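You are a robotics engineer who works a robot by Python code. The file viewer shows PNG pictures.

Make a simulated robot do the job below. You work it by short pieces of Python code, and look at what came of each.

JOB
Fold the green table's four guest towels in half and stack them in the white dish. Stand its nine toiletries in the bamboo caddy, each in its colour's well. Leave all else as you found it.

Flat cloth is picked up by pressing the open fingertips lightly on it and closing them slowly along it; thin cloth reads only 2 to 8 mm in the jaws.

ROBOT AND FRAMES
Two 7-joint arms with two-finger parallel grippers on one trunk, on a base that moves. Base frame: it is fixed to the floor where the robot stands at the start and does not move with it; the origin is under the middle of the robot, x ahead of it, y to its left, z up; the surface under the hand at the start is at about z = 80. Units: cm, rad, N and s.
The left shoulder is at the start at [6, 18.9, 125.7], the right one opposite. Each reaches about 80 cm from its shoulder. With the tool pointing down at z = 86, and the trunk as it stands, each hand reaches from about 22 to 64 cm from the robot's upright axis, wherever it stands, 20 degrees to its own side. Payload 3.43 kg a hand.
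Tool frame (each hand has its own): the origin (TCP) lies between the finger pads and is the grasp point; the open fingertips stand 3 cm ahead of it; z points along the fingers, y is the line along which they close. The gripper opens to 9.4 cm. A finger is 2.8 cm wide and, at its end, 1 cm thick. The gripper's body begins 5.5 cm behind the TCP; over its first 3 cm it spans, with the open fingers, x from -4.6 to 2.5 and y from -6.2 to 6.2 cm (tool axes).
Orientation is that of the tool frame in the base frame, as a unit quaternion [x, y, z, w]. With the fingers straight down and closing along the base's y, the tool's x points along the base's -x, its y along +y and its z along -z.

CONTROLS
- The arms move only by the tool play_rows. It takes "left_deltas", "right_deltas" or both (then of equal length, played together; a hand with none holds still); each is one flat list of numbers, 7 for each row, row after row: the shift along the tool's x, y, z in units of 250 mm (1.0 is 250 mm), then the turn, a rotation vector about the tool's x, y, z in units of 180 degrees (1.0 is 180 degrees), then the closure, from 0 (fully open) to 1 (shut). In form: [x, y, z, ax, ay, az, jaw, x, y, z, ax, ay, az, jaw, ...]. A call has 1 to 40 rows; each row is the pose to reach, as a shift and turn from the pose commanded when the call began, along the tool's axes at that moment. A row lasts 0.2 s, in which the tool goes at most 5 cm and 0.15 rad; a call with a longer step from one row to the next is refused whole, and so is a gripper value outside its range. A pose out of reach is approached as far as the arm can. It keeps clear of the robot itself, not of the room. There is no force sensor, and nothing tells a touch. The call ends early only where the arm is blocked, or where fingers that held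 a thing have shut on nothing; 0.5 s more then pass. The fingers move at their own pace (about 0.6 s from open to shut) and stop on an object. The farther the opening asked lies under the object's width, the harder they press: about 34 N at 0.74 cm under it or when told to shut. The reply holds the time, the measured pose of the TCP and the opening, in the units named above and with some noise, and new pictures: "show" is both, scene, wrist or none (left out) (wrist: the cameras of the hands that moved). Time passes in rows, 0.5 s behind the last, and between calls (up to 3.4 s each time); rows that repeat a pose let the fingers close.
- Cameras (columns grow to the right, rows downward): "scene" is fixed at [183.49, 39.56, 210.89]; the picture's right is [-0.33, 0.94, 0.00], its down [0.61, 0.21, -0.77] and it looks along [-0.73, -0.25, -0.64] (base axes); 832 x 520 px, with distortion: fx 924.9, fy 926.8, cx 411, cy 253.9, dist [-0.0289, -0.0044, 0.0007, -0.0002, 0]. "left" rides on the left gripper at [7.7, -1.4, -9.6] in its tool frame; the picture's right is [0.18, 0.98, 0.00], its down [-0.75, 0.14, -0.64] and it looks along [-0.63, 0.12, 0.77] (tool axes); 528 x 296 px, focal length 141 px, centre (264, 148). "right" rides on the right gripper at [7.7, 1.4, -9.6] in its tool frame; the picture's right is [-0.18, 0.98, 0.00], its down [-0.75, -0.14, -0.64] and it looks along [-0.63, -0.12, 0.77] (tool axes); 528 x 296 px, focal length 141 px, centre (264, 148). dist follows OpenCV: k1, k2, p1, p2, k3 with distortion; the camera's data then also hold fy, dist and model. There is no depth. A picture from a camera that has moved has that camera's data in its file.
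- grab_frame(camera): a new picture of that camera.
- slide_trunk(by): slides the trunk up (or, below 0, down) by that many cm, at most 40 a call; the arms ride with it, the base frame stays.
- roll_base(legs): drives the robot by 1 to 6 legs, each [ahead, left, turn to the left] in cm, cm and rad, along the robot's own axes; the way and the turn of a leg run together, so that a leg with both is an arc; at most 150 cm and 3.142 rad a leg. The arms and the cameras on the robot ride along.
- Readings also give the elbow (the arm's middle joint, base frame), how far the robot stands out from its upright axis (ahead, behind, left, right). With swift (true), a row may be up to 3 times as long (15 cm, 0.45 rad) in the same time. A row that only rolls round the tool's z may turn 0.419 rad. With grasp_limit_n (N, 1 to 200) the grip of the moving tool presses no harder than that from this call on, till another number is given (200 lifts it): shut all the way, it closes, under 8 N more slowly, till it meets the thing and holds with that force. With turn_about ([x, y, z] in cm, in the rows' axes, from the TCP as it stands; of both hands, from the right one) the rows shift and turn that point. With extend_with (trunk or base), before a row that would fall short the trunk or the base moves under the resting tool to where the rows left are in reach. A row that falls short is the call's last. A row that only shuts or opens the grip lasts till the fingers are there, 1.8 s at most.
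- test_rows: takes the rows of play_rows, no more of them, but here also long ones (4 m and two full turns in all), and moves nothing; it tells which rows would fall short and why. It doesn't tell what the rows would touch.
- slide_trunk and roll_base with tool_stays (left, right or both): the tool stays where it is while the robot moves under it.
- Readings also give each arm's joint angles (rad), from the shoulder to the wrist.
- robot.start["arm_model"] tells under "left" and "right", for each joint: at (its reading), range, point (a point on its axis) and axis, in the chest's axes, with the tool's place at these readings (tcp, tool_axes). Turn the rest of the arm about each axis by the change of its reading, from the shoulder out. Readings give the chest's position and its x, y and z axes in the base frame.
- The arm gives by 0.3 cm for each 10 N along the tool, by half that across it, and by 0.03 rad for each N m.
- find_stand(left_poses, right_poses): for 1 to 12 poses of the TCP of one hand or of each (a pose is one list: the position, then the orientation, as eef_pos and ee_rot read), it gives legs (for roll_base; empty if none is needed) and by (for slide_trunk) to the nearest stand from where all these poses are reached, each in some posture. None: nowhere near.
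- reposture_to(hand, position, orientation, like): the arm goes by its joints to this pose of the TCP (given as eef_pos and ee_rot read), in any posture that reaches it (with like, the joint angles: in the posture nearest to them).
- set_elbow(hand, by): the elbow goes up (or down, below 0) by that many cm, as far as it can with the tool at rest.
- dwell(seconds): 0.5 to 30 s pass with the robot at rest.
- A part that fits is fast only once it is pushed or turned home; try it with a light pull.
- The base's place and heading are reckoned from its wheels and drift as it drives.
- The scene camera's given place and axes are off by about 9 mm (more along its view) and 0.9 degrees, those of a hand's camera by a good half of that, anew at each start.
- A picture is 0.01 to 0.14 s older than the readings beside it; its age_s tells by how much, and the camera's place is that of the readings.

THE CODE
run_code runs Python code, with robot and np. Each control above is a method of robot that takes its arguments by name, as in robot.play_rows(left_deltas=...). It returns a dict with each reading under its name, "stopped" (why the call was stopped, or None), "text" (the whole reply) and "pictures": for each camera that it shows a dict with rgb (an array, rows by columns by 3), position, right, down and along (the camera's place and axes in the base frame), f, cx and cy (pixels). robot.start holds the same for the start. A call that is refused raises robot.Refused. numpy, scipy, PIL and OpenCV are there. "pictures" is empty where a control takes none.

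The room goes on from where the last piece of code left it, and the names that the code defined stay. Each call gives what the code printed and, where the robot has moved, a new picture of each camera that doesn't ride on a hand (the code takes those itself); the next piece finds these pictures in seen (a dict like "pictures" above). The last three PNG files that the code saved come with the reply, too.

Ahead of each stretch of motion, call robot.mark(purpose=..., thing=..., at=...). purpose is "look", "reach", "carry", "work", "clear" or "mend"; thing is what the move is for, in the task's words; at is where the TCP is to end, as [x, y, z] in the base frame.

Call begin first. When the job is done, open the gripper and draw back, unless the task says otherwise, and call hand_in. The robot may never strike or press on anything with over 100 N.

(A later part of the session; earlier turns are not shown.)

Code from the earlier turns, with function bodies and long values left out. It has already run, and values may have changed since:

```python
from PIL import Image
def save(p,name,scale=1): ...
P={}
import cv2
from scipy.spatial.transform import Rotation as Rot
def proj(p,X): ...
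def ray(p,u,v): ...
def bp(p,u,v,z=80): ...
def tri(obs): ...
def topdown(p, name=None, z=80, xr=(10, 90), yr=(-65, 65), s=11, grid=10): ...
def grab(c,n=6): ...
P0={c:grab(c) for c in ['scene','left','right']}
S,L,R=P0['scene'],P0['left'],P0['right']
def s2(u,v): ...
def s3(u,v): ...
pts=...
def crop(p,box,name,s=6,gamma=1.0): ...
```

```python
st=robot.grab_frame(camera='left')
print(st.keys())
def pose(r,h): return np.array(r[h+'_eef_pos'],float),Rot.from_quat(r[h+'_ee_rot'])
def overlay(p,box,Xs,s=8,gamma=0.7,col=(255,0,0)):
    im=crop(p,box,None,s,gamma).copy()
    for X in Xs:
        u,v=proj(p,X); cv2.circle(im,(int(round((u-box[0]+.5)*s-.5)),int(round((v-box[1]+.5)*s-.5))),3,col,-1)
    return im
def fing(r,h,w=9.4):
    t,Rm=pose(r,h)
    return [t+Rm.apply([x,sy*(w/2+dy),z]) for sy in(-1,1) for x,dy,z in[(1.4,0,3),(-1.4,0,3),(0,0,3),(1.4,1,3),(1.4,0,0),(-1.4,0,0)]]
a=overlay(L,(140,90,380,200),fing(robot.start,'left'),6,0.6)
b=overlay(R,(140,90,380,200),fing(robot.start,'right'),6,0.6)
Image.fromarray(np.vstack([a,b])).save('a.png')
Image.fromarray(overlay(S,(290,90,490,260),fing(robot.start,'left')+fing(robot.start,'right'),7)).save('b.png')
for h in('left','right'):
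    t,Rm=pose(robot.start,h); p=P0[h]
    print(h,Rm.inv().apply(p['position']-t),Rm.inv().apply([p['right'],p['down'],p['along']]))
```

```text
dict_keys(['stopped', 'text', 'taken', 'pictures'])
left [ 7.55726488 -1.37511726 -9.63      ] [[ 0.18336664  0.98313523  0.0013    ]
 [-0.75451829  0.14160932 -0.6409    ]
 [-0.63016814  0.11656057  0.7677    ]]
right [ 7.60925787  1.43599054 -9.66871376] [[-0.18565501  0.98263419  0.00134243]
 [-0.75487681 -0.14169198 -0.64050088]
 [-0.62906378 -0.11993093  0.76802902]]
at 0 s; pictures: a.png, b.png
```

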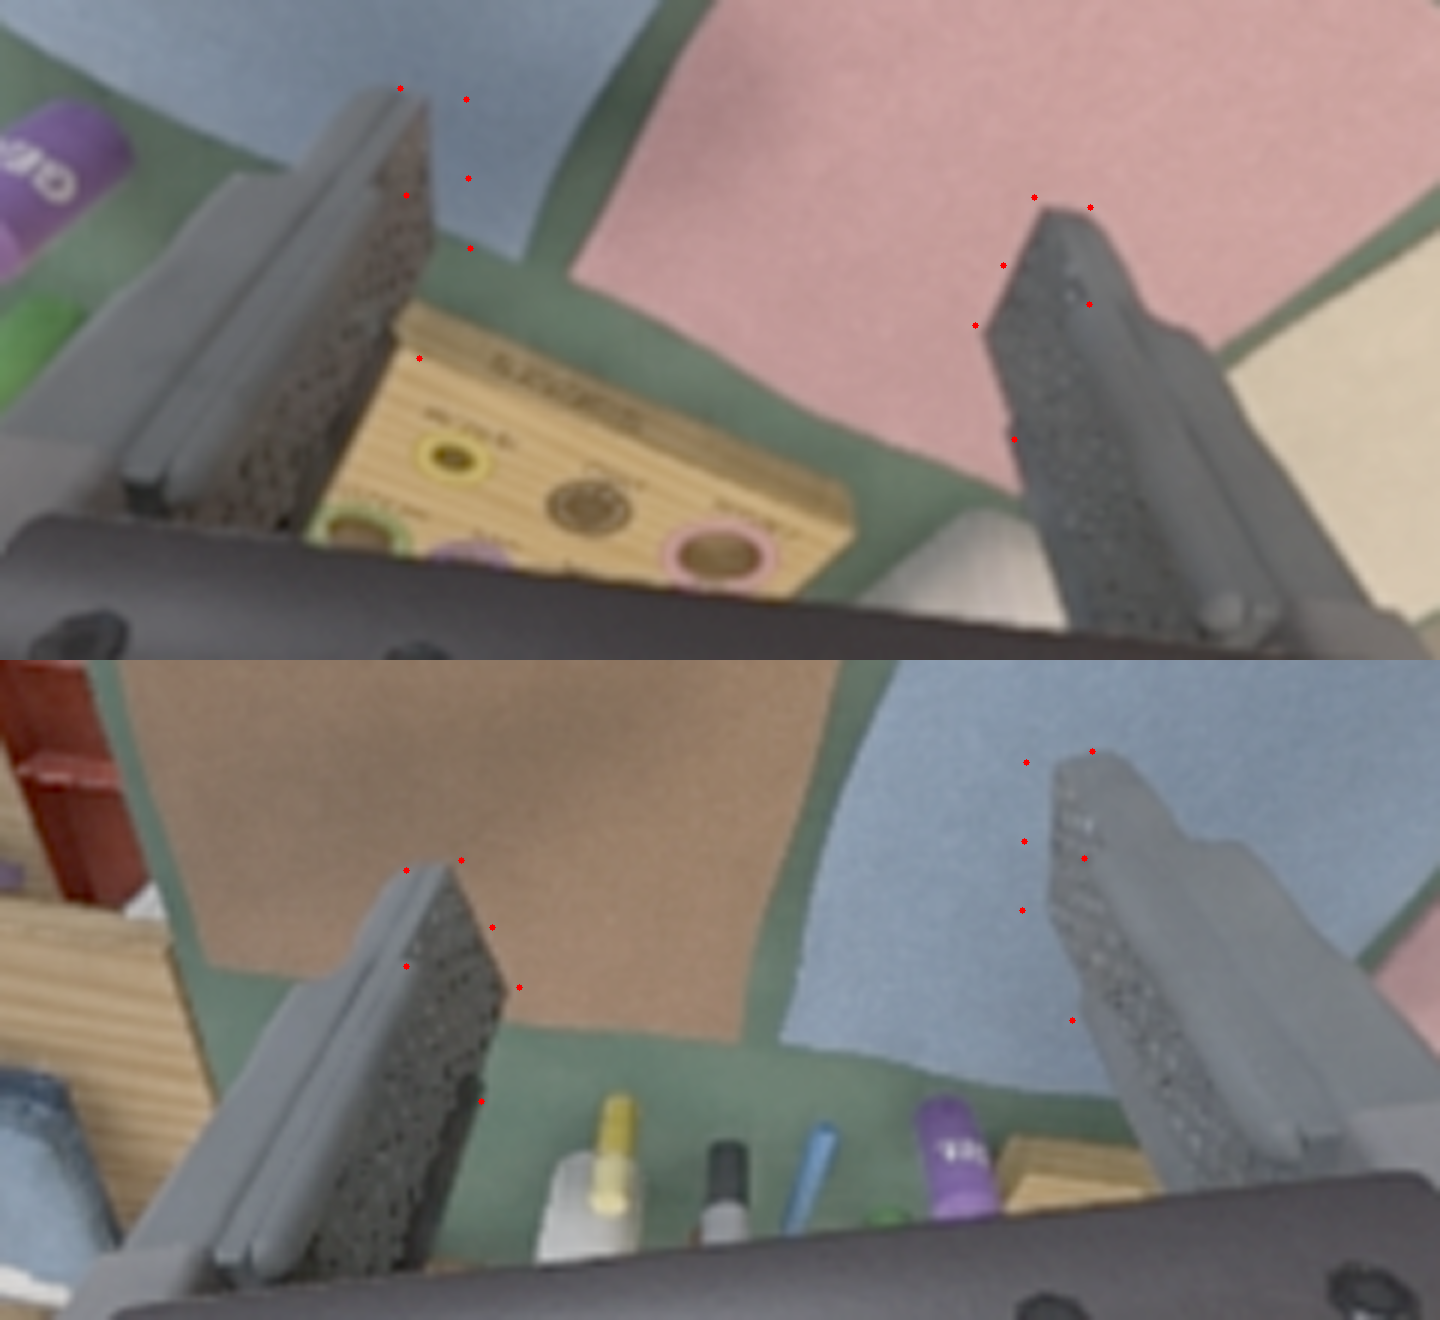

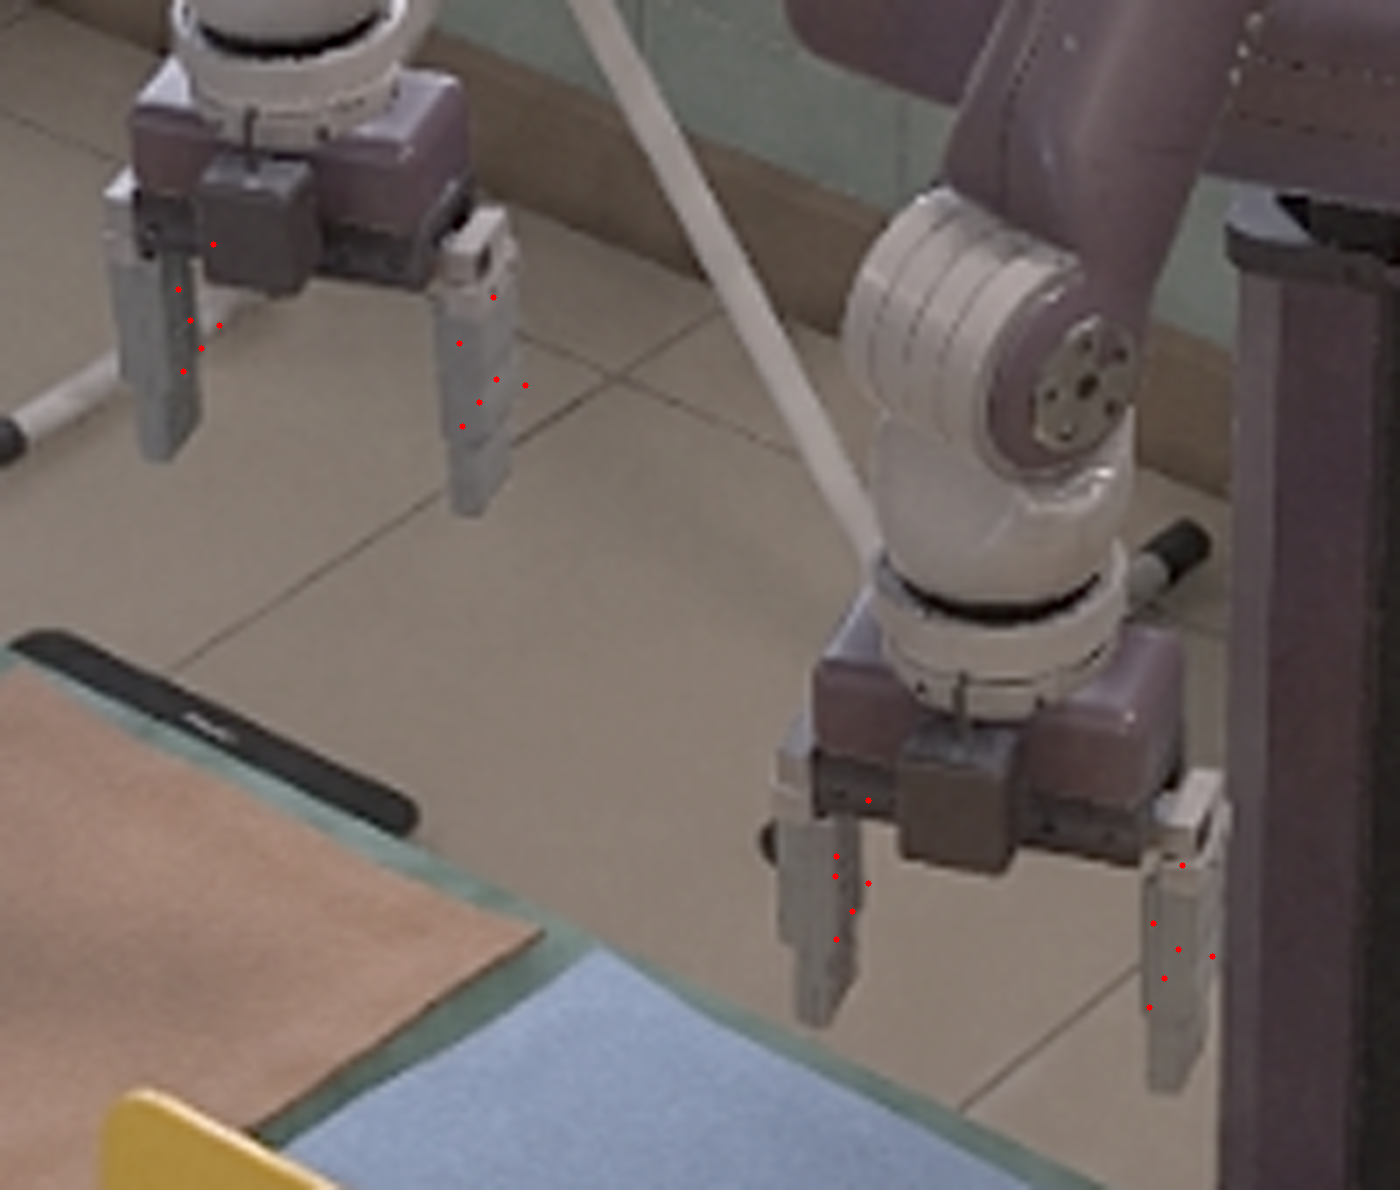

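```python
from scipy.optimize import least_squares
def corr(p,c):
    # c: 6-vector: shift (cm) in the camera's own axes, and rotation (rad) about them
    q=dict(p); B=np.stack([p['right'],p['down'],p['along']],1)
    U,_,Vt=np.linalg.svd(B); B=U@Vt
    q['position']=p['position']+B@c[:3]
    B2=B@Rot.from_rotvec(c[3:]).as_matrix()
    q['right'],q['down'],q['along']=B2.T
    return q
def cz(u,v,box,s): return ((u+.5)/s-.5+box[0],(v+.5)/s-.5+box[1])
fo={'left':[((1.4,-1),cz(427,98,(140,90),6)),((-1.4,-1),cz(436,245,(140,90),6)),((1.4,1),cz(1044,209,(140,90),6)),((-1.4,1),cz(984,333,(140,90),6))],
    'right':[((1.4,-1),cz(449,206,(140,90),6)),((-1.4,-1),cz(508,334,(140,90),6)),((1.4,1),cz(1054,108,(140,90),6)),((-1.4,1),cz(1049,252,(140,90),6))]}
so={'right':[(-1,cz(175,460,(290,90),7)),(1,cz(452,513,(290,90),7))],'left':[(-1,cz(831,1024,(290,90),7)),(1,cz(1150,1088,(290,90),7))]}
names=[k for k in pts if k!='blk']
camid={id(S):0,id(L):1,id(R):2}
def res(x):
    cs=x[:18].reshape(3,6); hw,fx,zt=x[18:21]; dh=x[21:27].reshape(2,3); XY=x[27:].reshape(-1,2)
    cams=[corr(p,c) for p,c in zip((S,L,R),cs)]
    r=[cs[0,:3]/0.6,cs[0,3:]/0.01,cs[1,:3]/0.3,cs[1,3:]/0.006,cs[2,:3]/0.3,cs[2,3:]/0.006,dh.ravel()/0.2,[(hw-4.85)/0.2,(fx-1)/0.05]]
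    for i,h in enumerate(('left','right')):
        t,Rm=pose(robot.start,h)
        for (xx,sy),uv in fo[h]: r.append((proj(cams[i+1],t+Rm.apply([xx*fx,sy*hw,3]))-uv)/0.7)
        for sy,uv in so[h]: r.append((proj(cams[0],t+dh[i]+Rm.apply([-1.4*fx,sy*hw,3]))-uv)/0.7)
    for k,xy in zip(names,XY):
        X=np.array([*xy,zt-(0.3 if k.startswith('table') else 0)])
        for p,u,v in pts[k]:
            j=camid[id(p)]
            r.append((proj(cams[j],X-(dh[j-1] if j else 0))-[u,v])/0.6)
    return np.concatenate([np.ravel(a) for a in r])
x0=np.concatenate([np.zeros(18),[4.85,1,81],np.zeros(6)]+[tri(pts[k])[0][:2] for k in names])
sol=least_squares(res,x0); x=sol.x
cov=np.linalg.inv(sol.jac.T@sol.jac); sd=np.sqrt(np.diag(cov))
np.set_printoptions(precision=3,suppress=True,linewidth=160)
print(sol.cost*2,len(sol.fun)-len(x)); print(x[:18].reshape(3,6)); print(x[18:27],sd[18:27])
for k,xy in zip(names,x[27:].reshape(-1,2)): print(k,xy)
CAL={'scene':x[:6],'left':x[6:12],'right':x[12:18]}
ZT=x[20]
C0={c:corr(P0[c],CAL[c]) for c in P0}
a=x[27:].reshape(-1,2)[names.index('tableNR')];b=x[27:].reshape(-1,2)[names.index('tableNL')]
d=b-a; print(np.linalg.norm(d),np.degrees(np.arctan2(-d[0],d[1])))
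```

```text
48.727440965290135 59
[[ 0.247  0.188 -0.417  0.014 -0.001  0.019]
 [ 0.174 -0.24   0.846 -0.004  0.001 -0.005]
 [-0.149 -0.202  0.686 -0.001  0.004 -0.002]]
[ 4.793  0.94  80.615  0.086 -0.047 -0.092 -0.124  0.005  0.079] [0.038 0.019 0.183 0.155 0.149 0.153 0.163 0.159 0.155]
pinkNR [33.867  0.988]
pinkNL [43.103 24.219]
blueNL [33.521 -1.051]
beigeNR [43.401 26.287]
beigeNL [52.415 49.395]
brownFL [ 47.29  -35.759]
blueFR [ 47.719 -33.783]
blueNR [ 24.515 -24.328]
brownNL [ 24.103 -26.366]
brownNR [ 15.12  -49.191]
tableNR [ 13.448 -51.063]
tableNL [52.078 51.136]
109.25655229093277 -20.70583205532716
at 0 s; pictures: none, as the robot has not moved
```

```python
PSI=np.radians(-20.7)
RT=Rot.from_euler('z',PSI)
def T2B(X): return RT.apply(np.asarray(X,float))
def B2T(X): return RT.inv().apply(np.asarray(X,float))
def camT(p):
    q=dict(p)
    for k in('position','right','down','along'): q[k]=B2T(p[k])
    return q
for c in C0: topdown(camT(C0[c]),'td_'+c+'.png',z=80.6,xr=(15,95),yr=(-55,75),s=11,grid=5)
```

```text
at 0 s; pictures: td_scene.png, td_left.png, td_right.png
```

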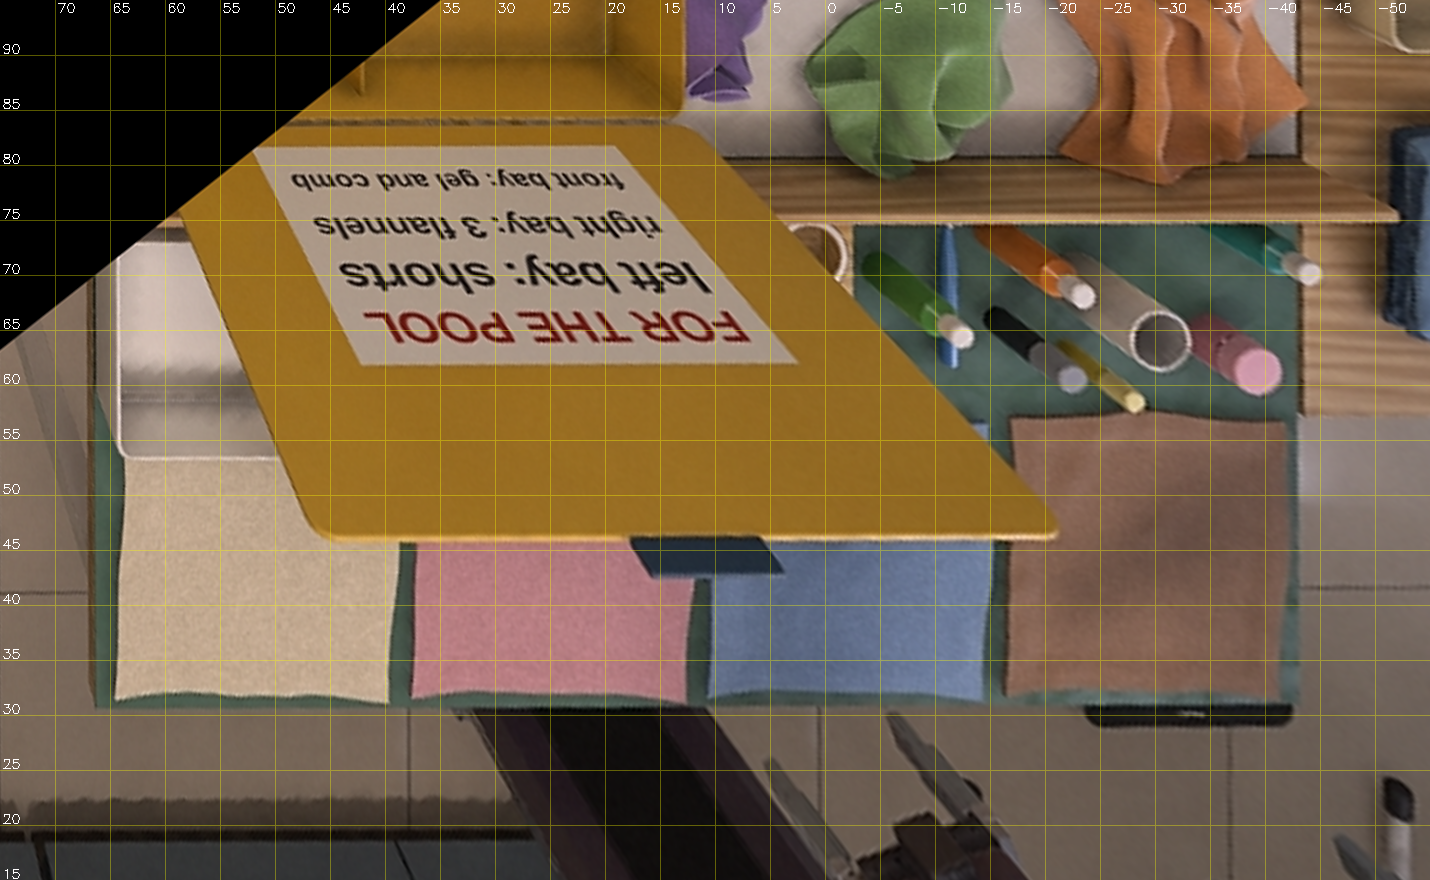

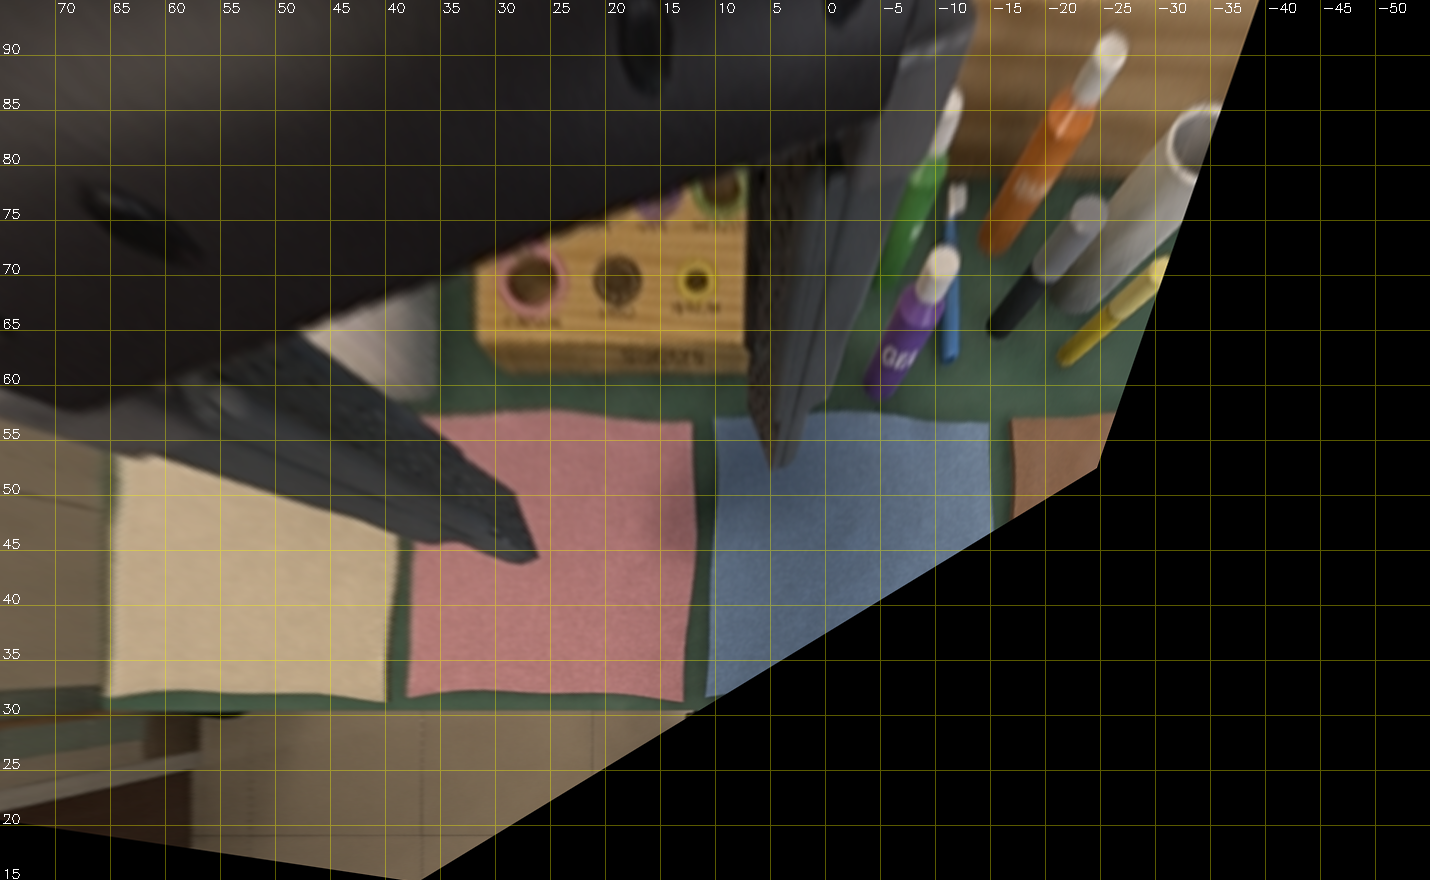

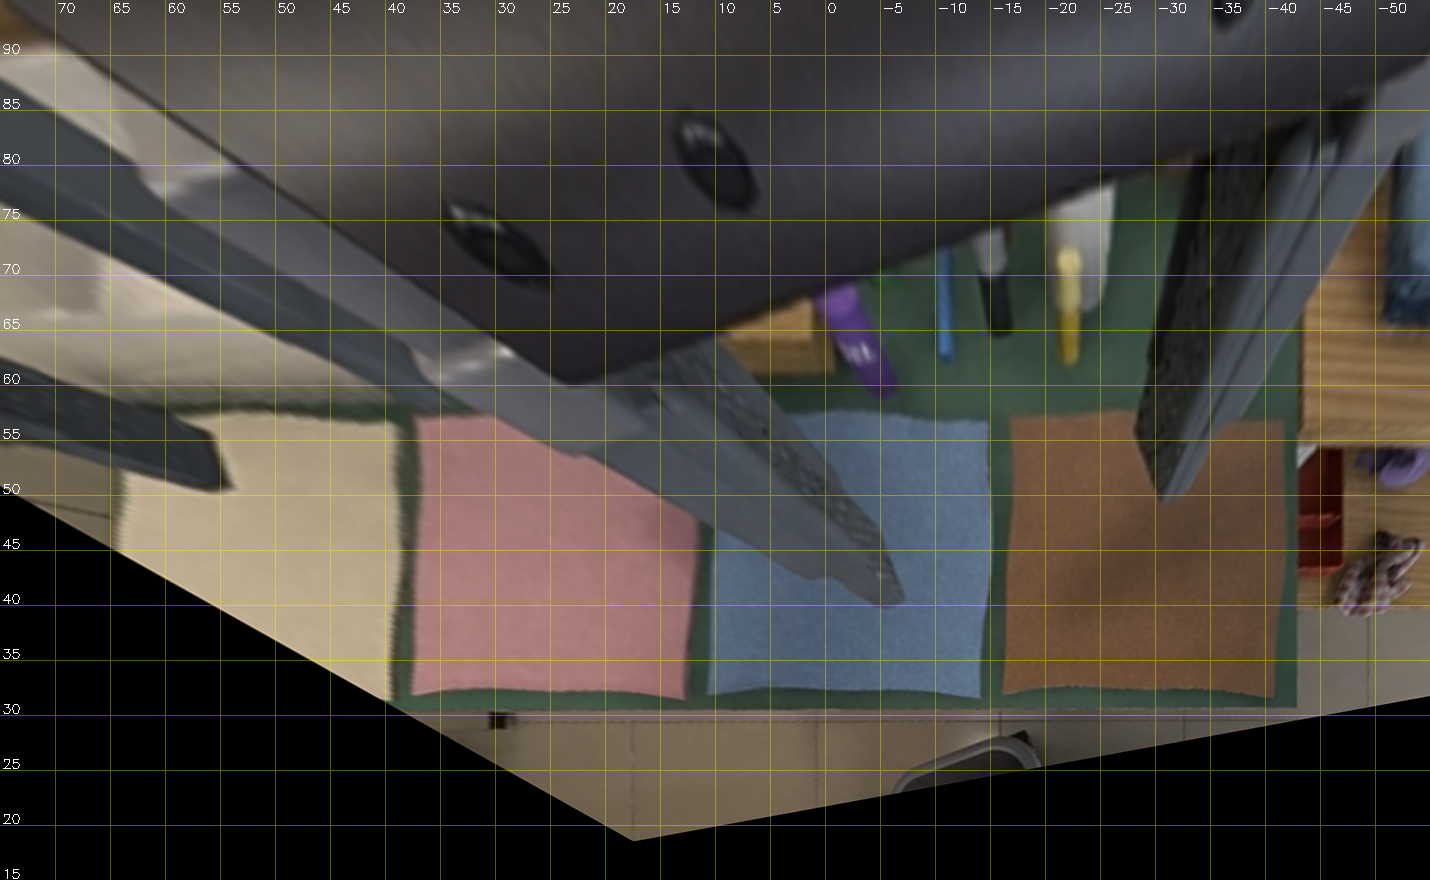

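```python
Sc=C0['scene']
def onplane(p,u,v,ax,val):
    d=ray(p,u,v); return p['position']+d*(val-p['position'][ax])/d[ax]
for uv in [(522,109.5),(509,150),(507,250),(482,150),(535,150),(466,130),(563,135),(520,122)]:
    print(uv,onplane(Sc,*uv,1,-0.1).round(1))
a=crop(Sc,(380,20,680,330),'a.png',4,0.55)
crop(C0['right'],(240,0,400,60),'b.png',8,0.6)
crop(Sc,(600,380,720,520),'c.png',7,0.6)
ScT=camT(Sc)
for uv in [(669,430),(650,518),(650,452),(632,518)]:
    print(uv,onplane(ScT,*uv,1,63).round(1),onplane(ScT,*uv,1,60).round(1))
for z in (15,25,35):
    print(z,[bp(C0['right'],*s3(*uv),z).round(1) for uv in [(845,10),(862,60),(900,86),(1060,45),(1110,3)]])
# cabinets behind
for uv in [(552,268),(752,358),(831,395)]: print(bp(ScT,*uv,0).round(1))
```

```text
(522, 109.5) [-18.6  -0.1  91.6]
(509, 150) [-5.7 -0.1 87.4]
(507, 250) [-11.   -0.1  51.9]
(482, 150) [ 21.8  -0.1 104.3]
(535, 150) [-42.   -0.1  65.2]
(466, 130) [ 35.3  -0.1 117.1]
(563, 135) [-95.2  -0.1  38.8]
(520, 122) [-17.1  -0.1  88.8]
(669, 430) [29.3 63.  62.8] [19.5 60.  51.5]
(650, 518) [27.3 63.  30.2] [17.4 60.  16.4]
(650, 452) [37.9 63.  64.1] [28.8 60.  52.9]
(632, 518) [39.6 63.  43.9] [30.6 60.  31.2]
15 [array([ 11.8, -20.5,  15. ]), array([ 18.3, -18.3,  15. ]), array([ 22.8, -12. ,  15. ]), array([22.3, 14.2, 15. ]), array([18.6, 21. , 15. ])]
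25 [array([ 12.7, -21.6,  25. ]), array([ 18.4, -19.6,  25. ]), array([ 22.5, -13.9,  25. ]), array([22.1,  9.6, 25. ]), array([18.7, 15.7, 25. ])]
35 [array([ 13.5, -22.6,  35. ]), array([ 18.6, -20.8,  35. ]), array([ 22.2, -15.8,  35. ]), array([21.8,  5. , 35. ]), array([18.8, 10.3, 35. ])]
[-66.5 -20.3  -0. ]
[-68.   53.4   0. ]
[-67.9  78.7   0. ]
at 0 s; pictures: a.png, b.png, c.png
```

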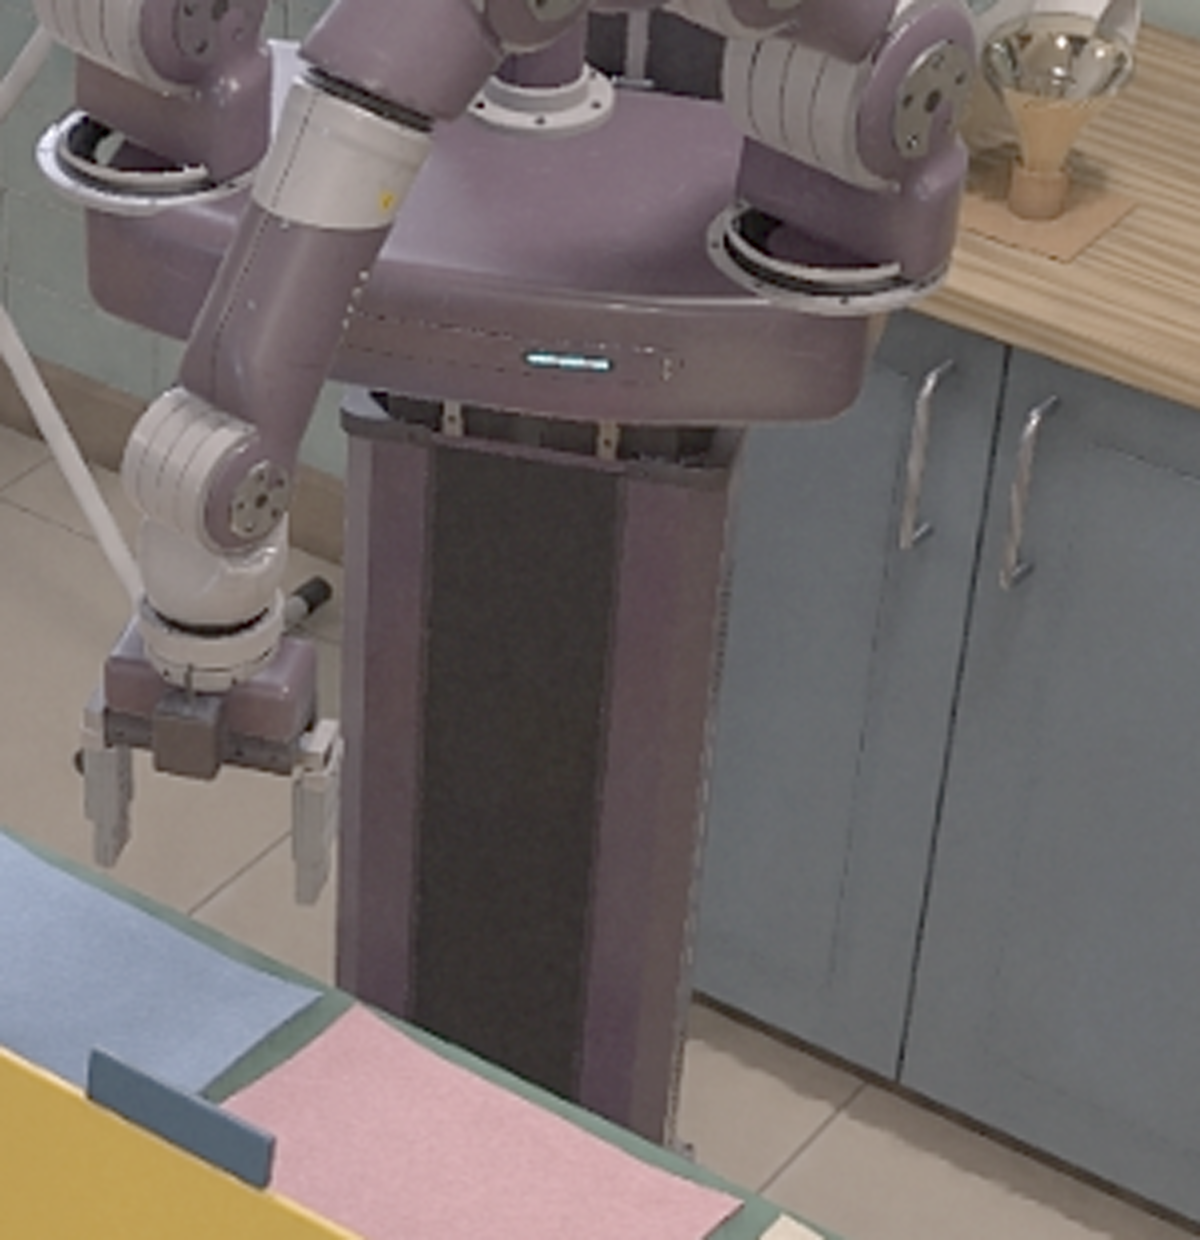

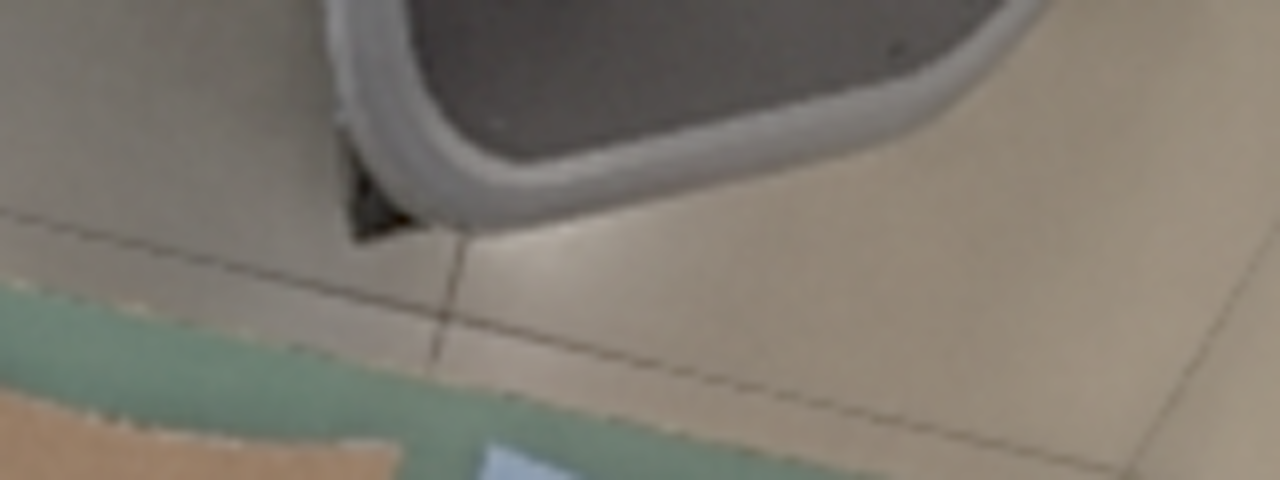

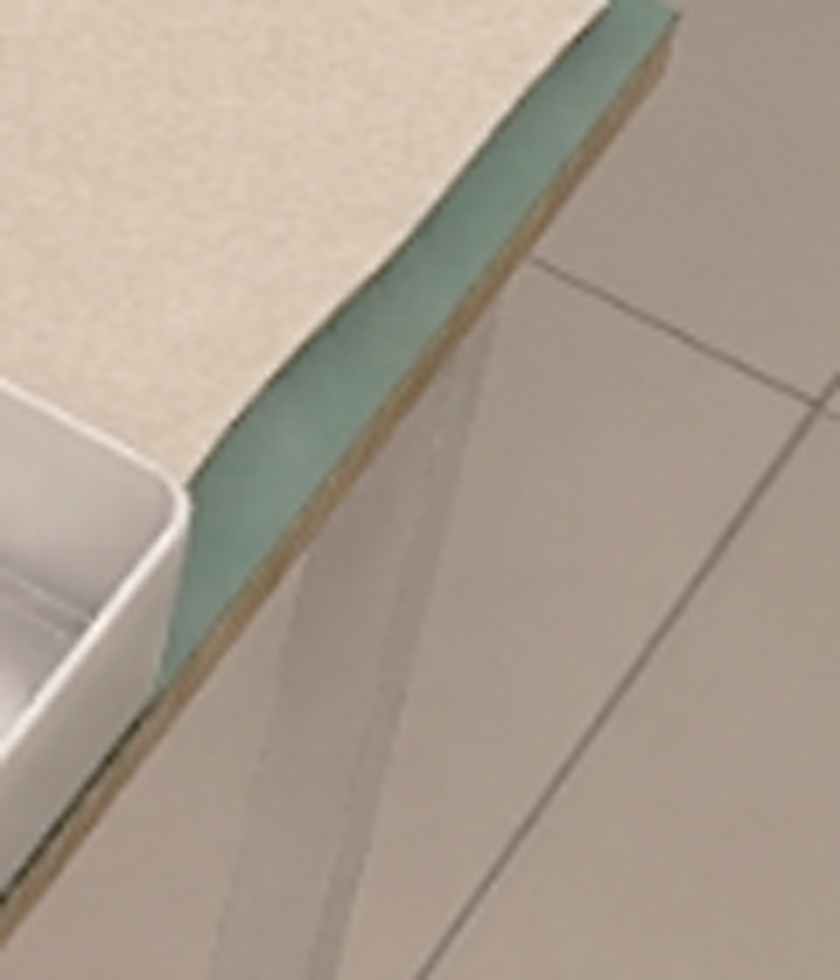

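```python
from scipy.spatial.transform import Slerp
DR=np.zeros(3)   # drift of odometry: table-frame correction (du,dv,dtheta)
def W(X): return Rot.from_euler('z',DR[2]).apply(B2T(X))+[DR[0],DR[1],0]
def Wd(X): return Rot.from_euler('z',DR[2]).apply(B2T(X))
def WR(R_): return Rot.from_euler('z',DR[2]-PSI)*R_
def Winv(X): return T2B(Rot.from_euler('z',-DR[2]).apply(np.asarray(X,float)-[DR[0],DR[1],0]))
def WRinv(R_): return Rot.from_euler('z',PSI-DR[2])*R_
ST=dict(robot.start); JAW={'left':9.4,'right':9.4}; CMD={}
def cur(h):
    t,R_=pose(ST,h); return W(t),WR(R_)
def upd(r,quiet=False):
    global ST
    ST=r
    if r['stopped']: print('STOPPED',r['stopped'])
    if not quiet: status()
def status():
    for h in('left','right'):
        t,R_=cur(h); print(h,t.round(2),'x',R_.apply([1,0,0]).round(3),'z',R_.apply([0,0,1]).round(3),'w',ST[h+'_gripper_width'],'q',ST[h+'_joint angles'])
    b=ST['robot x, y, heading']; print('base',W([b[0],b[1],0])[:2].round(2),round(b[2]-PSI+DR[2],4),'chest z',ST['chest position'][2],'t',ST['clock'])
R_DOWN=Rot.from_quat([0,1,0,0])
def ori(yaw=0,tilt=0,roll=0):
    # yaw about the vertical (0: camera toward the robot), then tilt about v (fingers point away from the robot), roll about u
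    return Rot.from_euler('x',roll,degrees=True)*Rot.from_euler('y',-tilt,degrees=True)*Rot.from_euler('z',yaw,degrees=True)*R_DOWN
def plan(wp,v=4.0,w=0.13,smooth=2.5,start=None,hold=0,jv=3.0):
    hands=list(wp); n=len(wp[hands[0]])
    vs=[v]*n if np.isscalar(v) else v
    K={}
    for h in hands:
        p,R_=(start or {}).get(h) or cur(h); j=JAW[h]; ks=[(p,R_,j)]
        for a in wp[h]:
            p=p if a[0] is None else np.array(a[0],float); R_=R_ if len(a)<2 or a[1] is None else a[1]; j=j if len(a)<3 or a[2] is None else a[2]
            ks.append((p,R_,j))
        K[h]=ks
    ts=[0]
    for i in range(n):
        d=max(max(np.linalg.norm(K[h][i+1][0]-K[h][i][0])/vs[i],(K[h][i][1].inv()*K[h][i+1][1]).magnitude()/w,abs(K[h][i+1][2]-K[h][i][2])/jv) for h in hands)
        ts.append(ts[-1]+max(d,1e-3))
    ts=np.array(ts); N=int(np.ceil(ts[-1]+smooth-1e-6)); ts=ts*(N-smooth)/ts[-1]
    out={}; ends={}; paths={}
    for h in hands:
        ks=K[h]; p0,R0,_=ks[0]; sl=Slerp(ts,Rot.concatenate([k[1] for k in ks])); PP=np.array([k[0] for k in ks]); JJ=np.array([k[2] for k in ks])
        rows=[]; path=[]
        for i in list(range(1,N+1))+[N]*hold:
            tt=np.clip(i-np.linspace(0,smooth,21),0,ts[-1])
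            p=np.array([np.interp(tt,ts,PP[:,a]).mean() for a in range(3)]); R_=sl(tt).mean(); j=np.interp(tt,ts,JJ).mean()
            rows.append([*(R0.inv().apply(p-p0)/25),*((R0.inv()*R_).as_rotvec()/np.pi),float(np.clip(1-j/9.4,0,1))]); path.append((p,R_,j))
        out[h+'_deltas']=[float(a) for a in np.ravel(rows)]; ends[h]=ks[-1]; paths[h]=path
    return out,ends,paths
def test(wp,**k):
    o,e,_=plan(wp,**k); r=robot.test_rows(**o); print(len(list(o.values())[0])//7,'rows:',r['text']); return r
def go(wp,v=4.0,w=0.13,smooth=2.5,usecmd=False,hold=0,jv=3.0,quiet=False,**kw):
    o,e,_=plan(wp,v,w,smooth,{h:CMD[h] for h in wp} if usecmd else None,hold,jv)
    r=robot.play_rows(**o,**kw)
    for h in wp: CMD[h]=(e[h][0],e[h][1]); JAW[h]=e[h][2]
    upd(r,quiet); return r
def mark(purpose,thing,at): robot.mark(purpose=purpose,thing=thing,at=[float(a) for a in Winv(at)])
def drive(u,v,th=0,**kw):
    b=ST['robot x, y, heading']; p=W([b[0],b[1],0]); h=b[2]-PSI+DR[2]; dth=th-h
    d=Rot.from_euler('z',-h).apply([u-p[0],v-p[1],0])[:2]
    if abs(dth)>1e-4:
        M=np.array([[np.sin(dth),-(1-np.cos(dth))],[1-np.cos(dth),np.sin(dth)]])/dth; d=np.linalg.solve(M,d)
    r=robot.roll_base(legs=[[float(d[0]),float(d[1]),float(dth)]],**kw); CMD.clear(); upd(r); return r
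LOG=[]
def camW(p,c):
    q=corr(p,CAL[c])
    if c=='scene': return camT(q)
    q['position']=W(q['position'])
    for k in('right','down','along'): q[k]=Wd(q[k])
    return q
def look(c,n=4):
    p=grab(c,n); LOG.append(dict(c=c,raw=p,st=dict((k,v) for k,v in ST.items() if k not in('pictures','text')),DR=DR.copy()))
    q=camW(p,c); q['id']=len(LOG)-1; return q
for c in P0: LOG.append(dict(c=c,raw=P0[c],st=dict((k,v) for k,v in ST.items() if k not in('pictures','text')),DR=DR.copy()))
status()
mark('reach','brown guest towel',[50,-14,99.6])
r=drive(6,-10,0)
print(r['text'])
Lc=look('left');Rc=look('right')
save(Lc,'a.png',3);save(Rc,'b.png',3)
```

```text
left [42.56 11.74 99.64] x [-0.936 -0.352  0.   ] z [ 0.  0. -1.] w 9.4 q [-0.543, 0.777, 0.312, 1.492, 0.0, 0.559, 0.539]
right [ 36.49 -19.98 102.7 ] x [-0.935 -0.355 -0.006] z [ 0.006  0.    -1.   ] w 9.4 q [0.543, 0.152, 0.686, 2.143, 0.005, 0.155, -0.548]
base [0.34 0.03] 0.3613 chest z 125.67 t 0.0
left [ 49.63 -14.3   99.65] x [-1.     0.007  0.   ] z [ 0.  0. -1.] w 9.4 q [-0.543, 0.777, 0.312, 1.491, 0.0, 0.56, 0.541]
right [ 32.61 -41.8  102.67] x [-1.     0.003 -0.004] z [ 0.004  0.001 -1.   ] w 9.4 q [0.543, 0.152, 0.686, 2.142, 0.005, 0.155, -0.55]
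base [  5.68 -10.13] -0.0077 chest z 125.65 t 2.1
clock: 2.1
left_eef_pos: [41.37, -30.92, 99.65]
left_ee_rot: [0.183, 0.983, 0.0, 0.0]
left_gripper_width: 9.4
left_joint angles: [-0.543, 0.777, 0.312, 1.491, 0.0, 0.56, 0.541]
left_elbow: [30.59, -17.1, 141.3]
right_eef_pos: [15.73, -50.63, 102.67]
right_ee_rot: [0.181, 0.983, 0.0, 0.002]
right_gripper_width: 9.4
right_joint angles: [0.543, 0.152, 0.686, 2.142, 0.005, 0.155, -0.55]
right_elbow: [10.8, -44.2, 149.39]
trunk travel left (down, up): [-82.9, 16.1]
robot x, y, heading: [1.73, -11.48, -0.369]
stands out: [50.0, 25.0, 28.0, 38.0]
chest position: [1.86, -11.66, 125.65]
chest axes: [[0.9339, -0.3576, -0.0015], [0.3576, 0.9339, 0.0014], [0.0009, -0.0018, 1.0]]
at 2 s; pictures: scene, a.png, b.png
```

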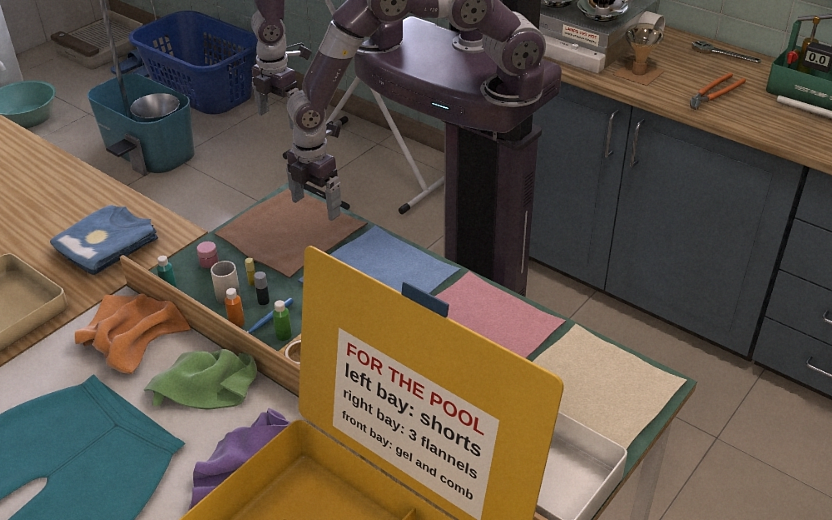

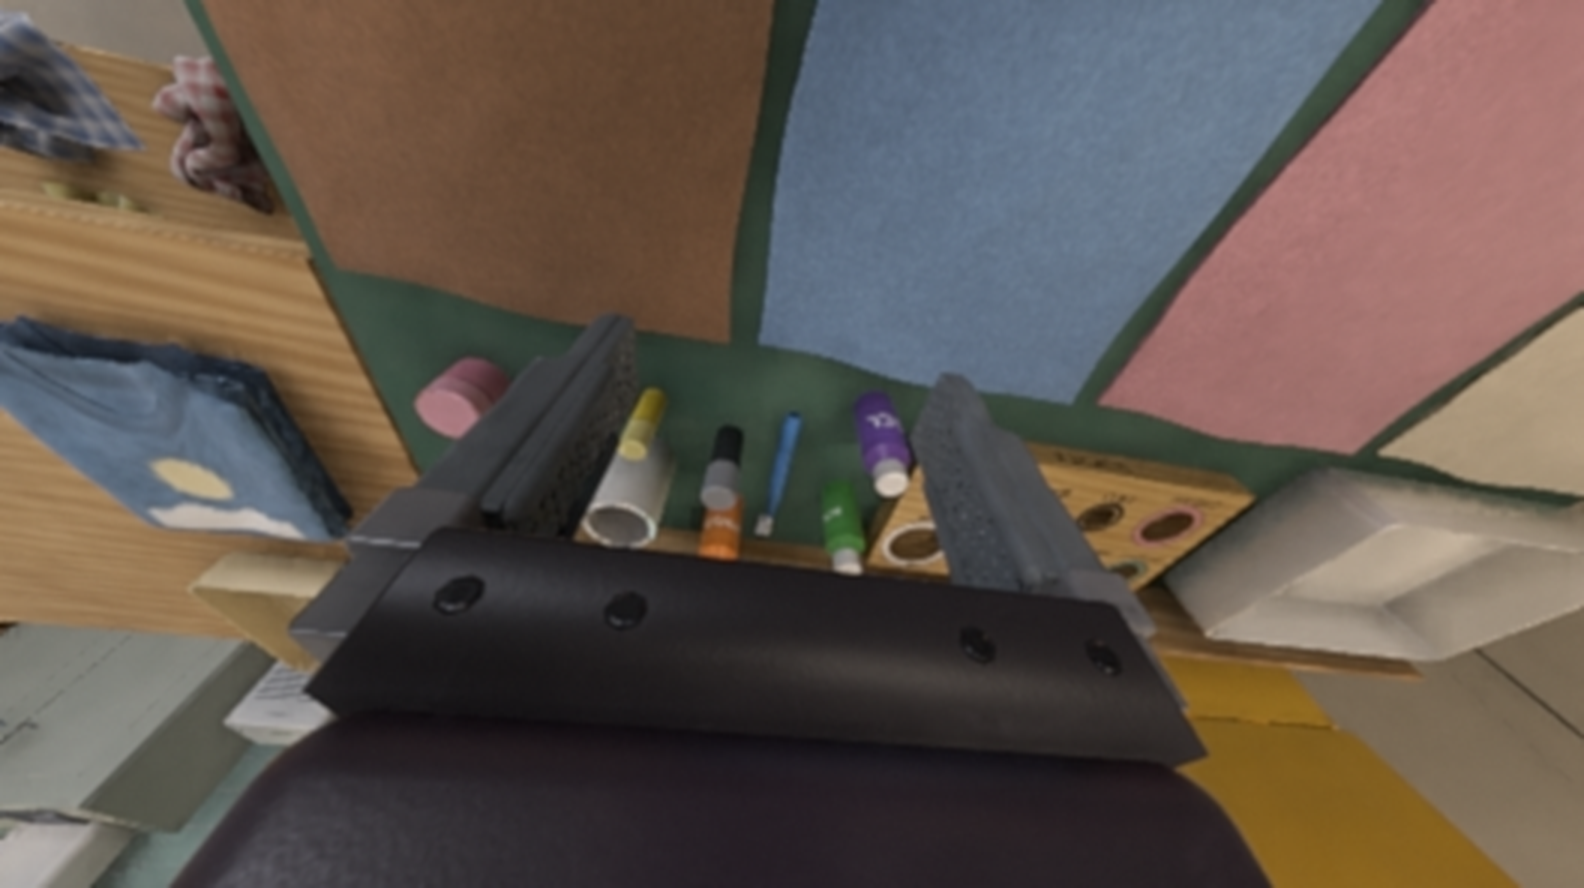

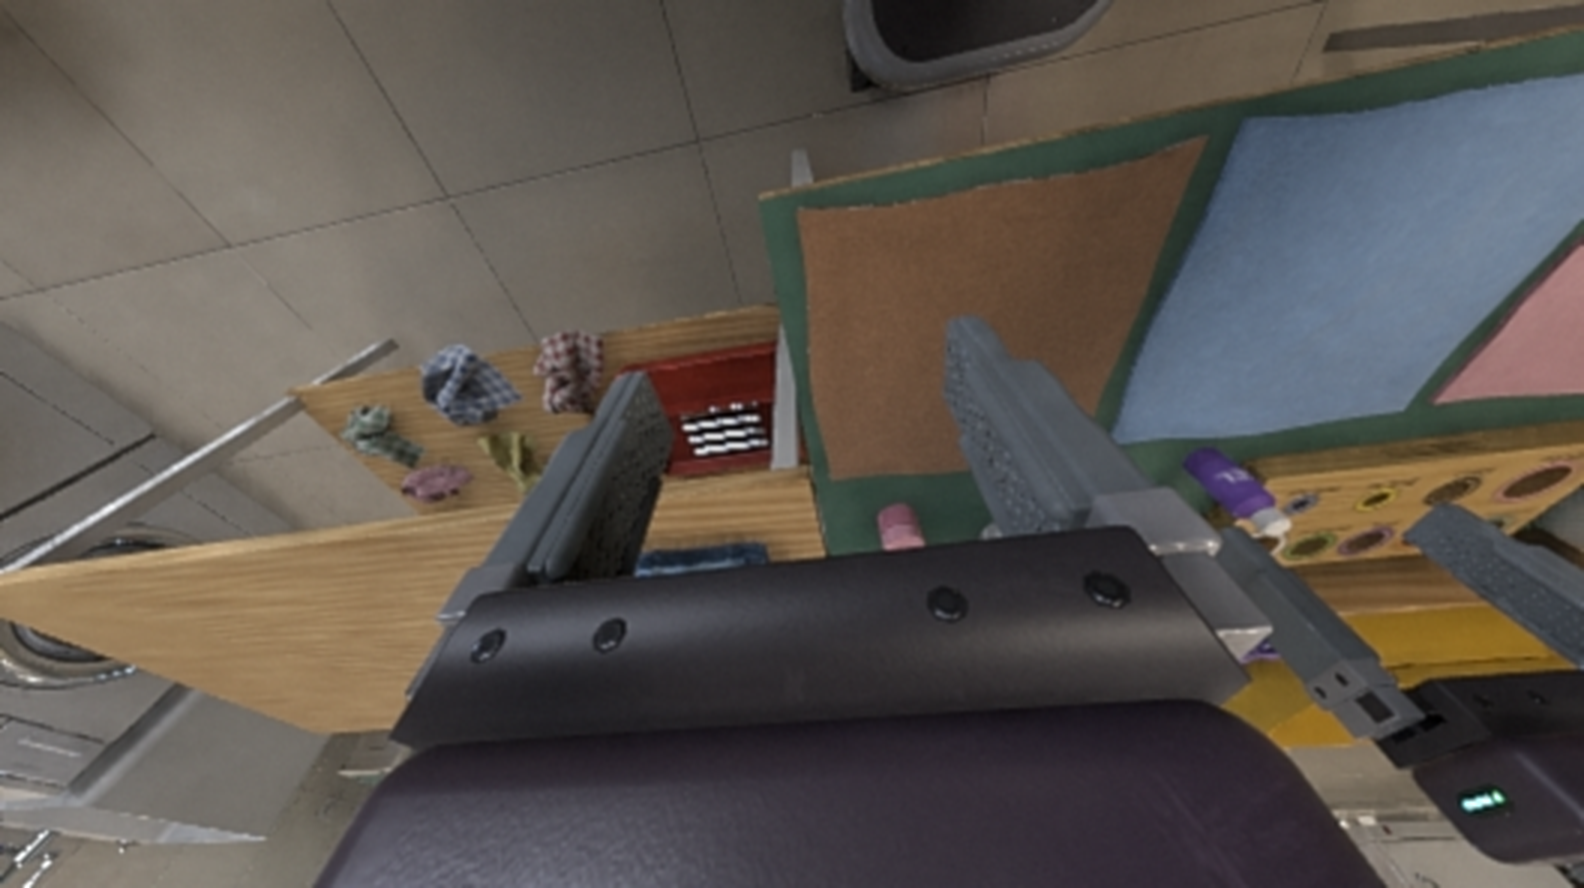

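```python
topdown(Lc,'a.png',z=80.6,xr=(25,95),yr=(-55,75),s=11,grid=5)
topdown(Lc,'b.png',z=87,xr=(45,90),yr=(-10,75),s=16,grid=5)
topdown(Rc,'c.png',z=80.6,xr=(25,95),yr=(-55,75),s=11,grid=5)
RL=ori(-90); RR=ori(90)
print(RL.apply([1,0,0]),RR.apply([1,0,0]))
test({'left':[([44.5,-19,88],RL,5)],'right':[([44.5,-39,88],RR,5)]})
```

```text
[-0.  1.  0.] [-0. -1.  0.]
15 rows: every row is in reach
at 2 s; pictures: scene, a.png, b.png, c.png
```

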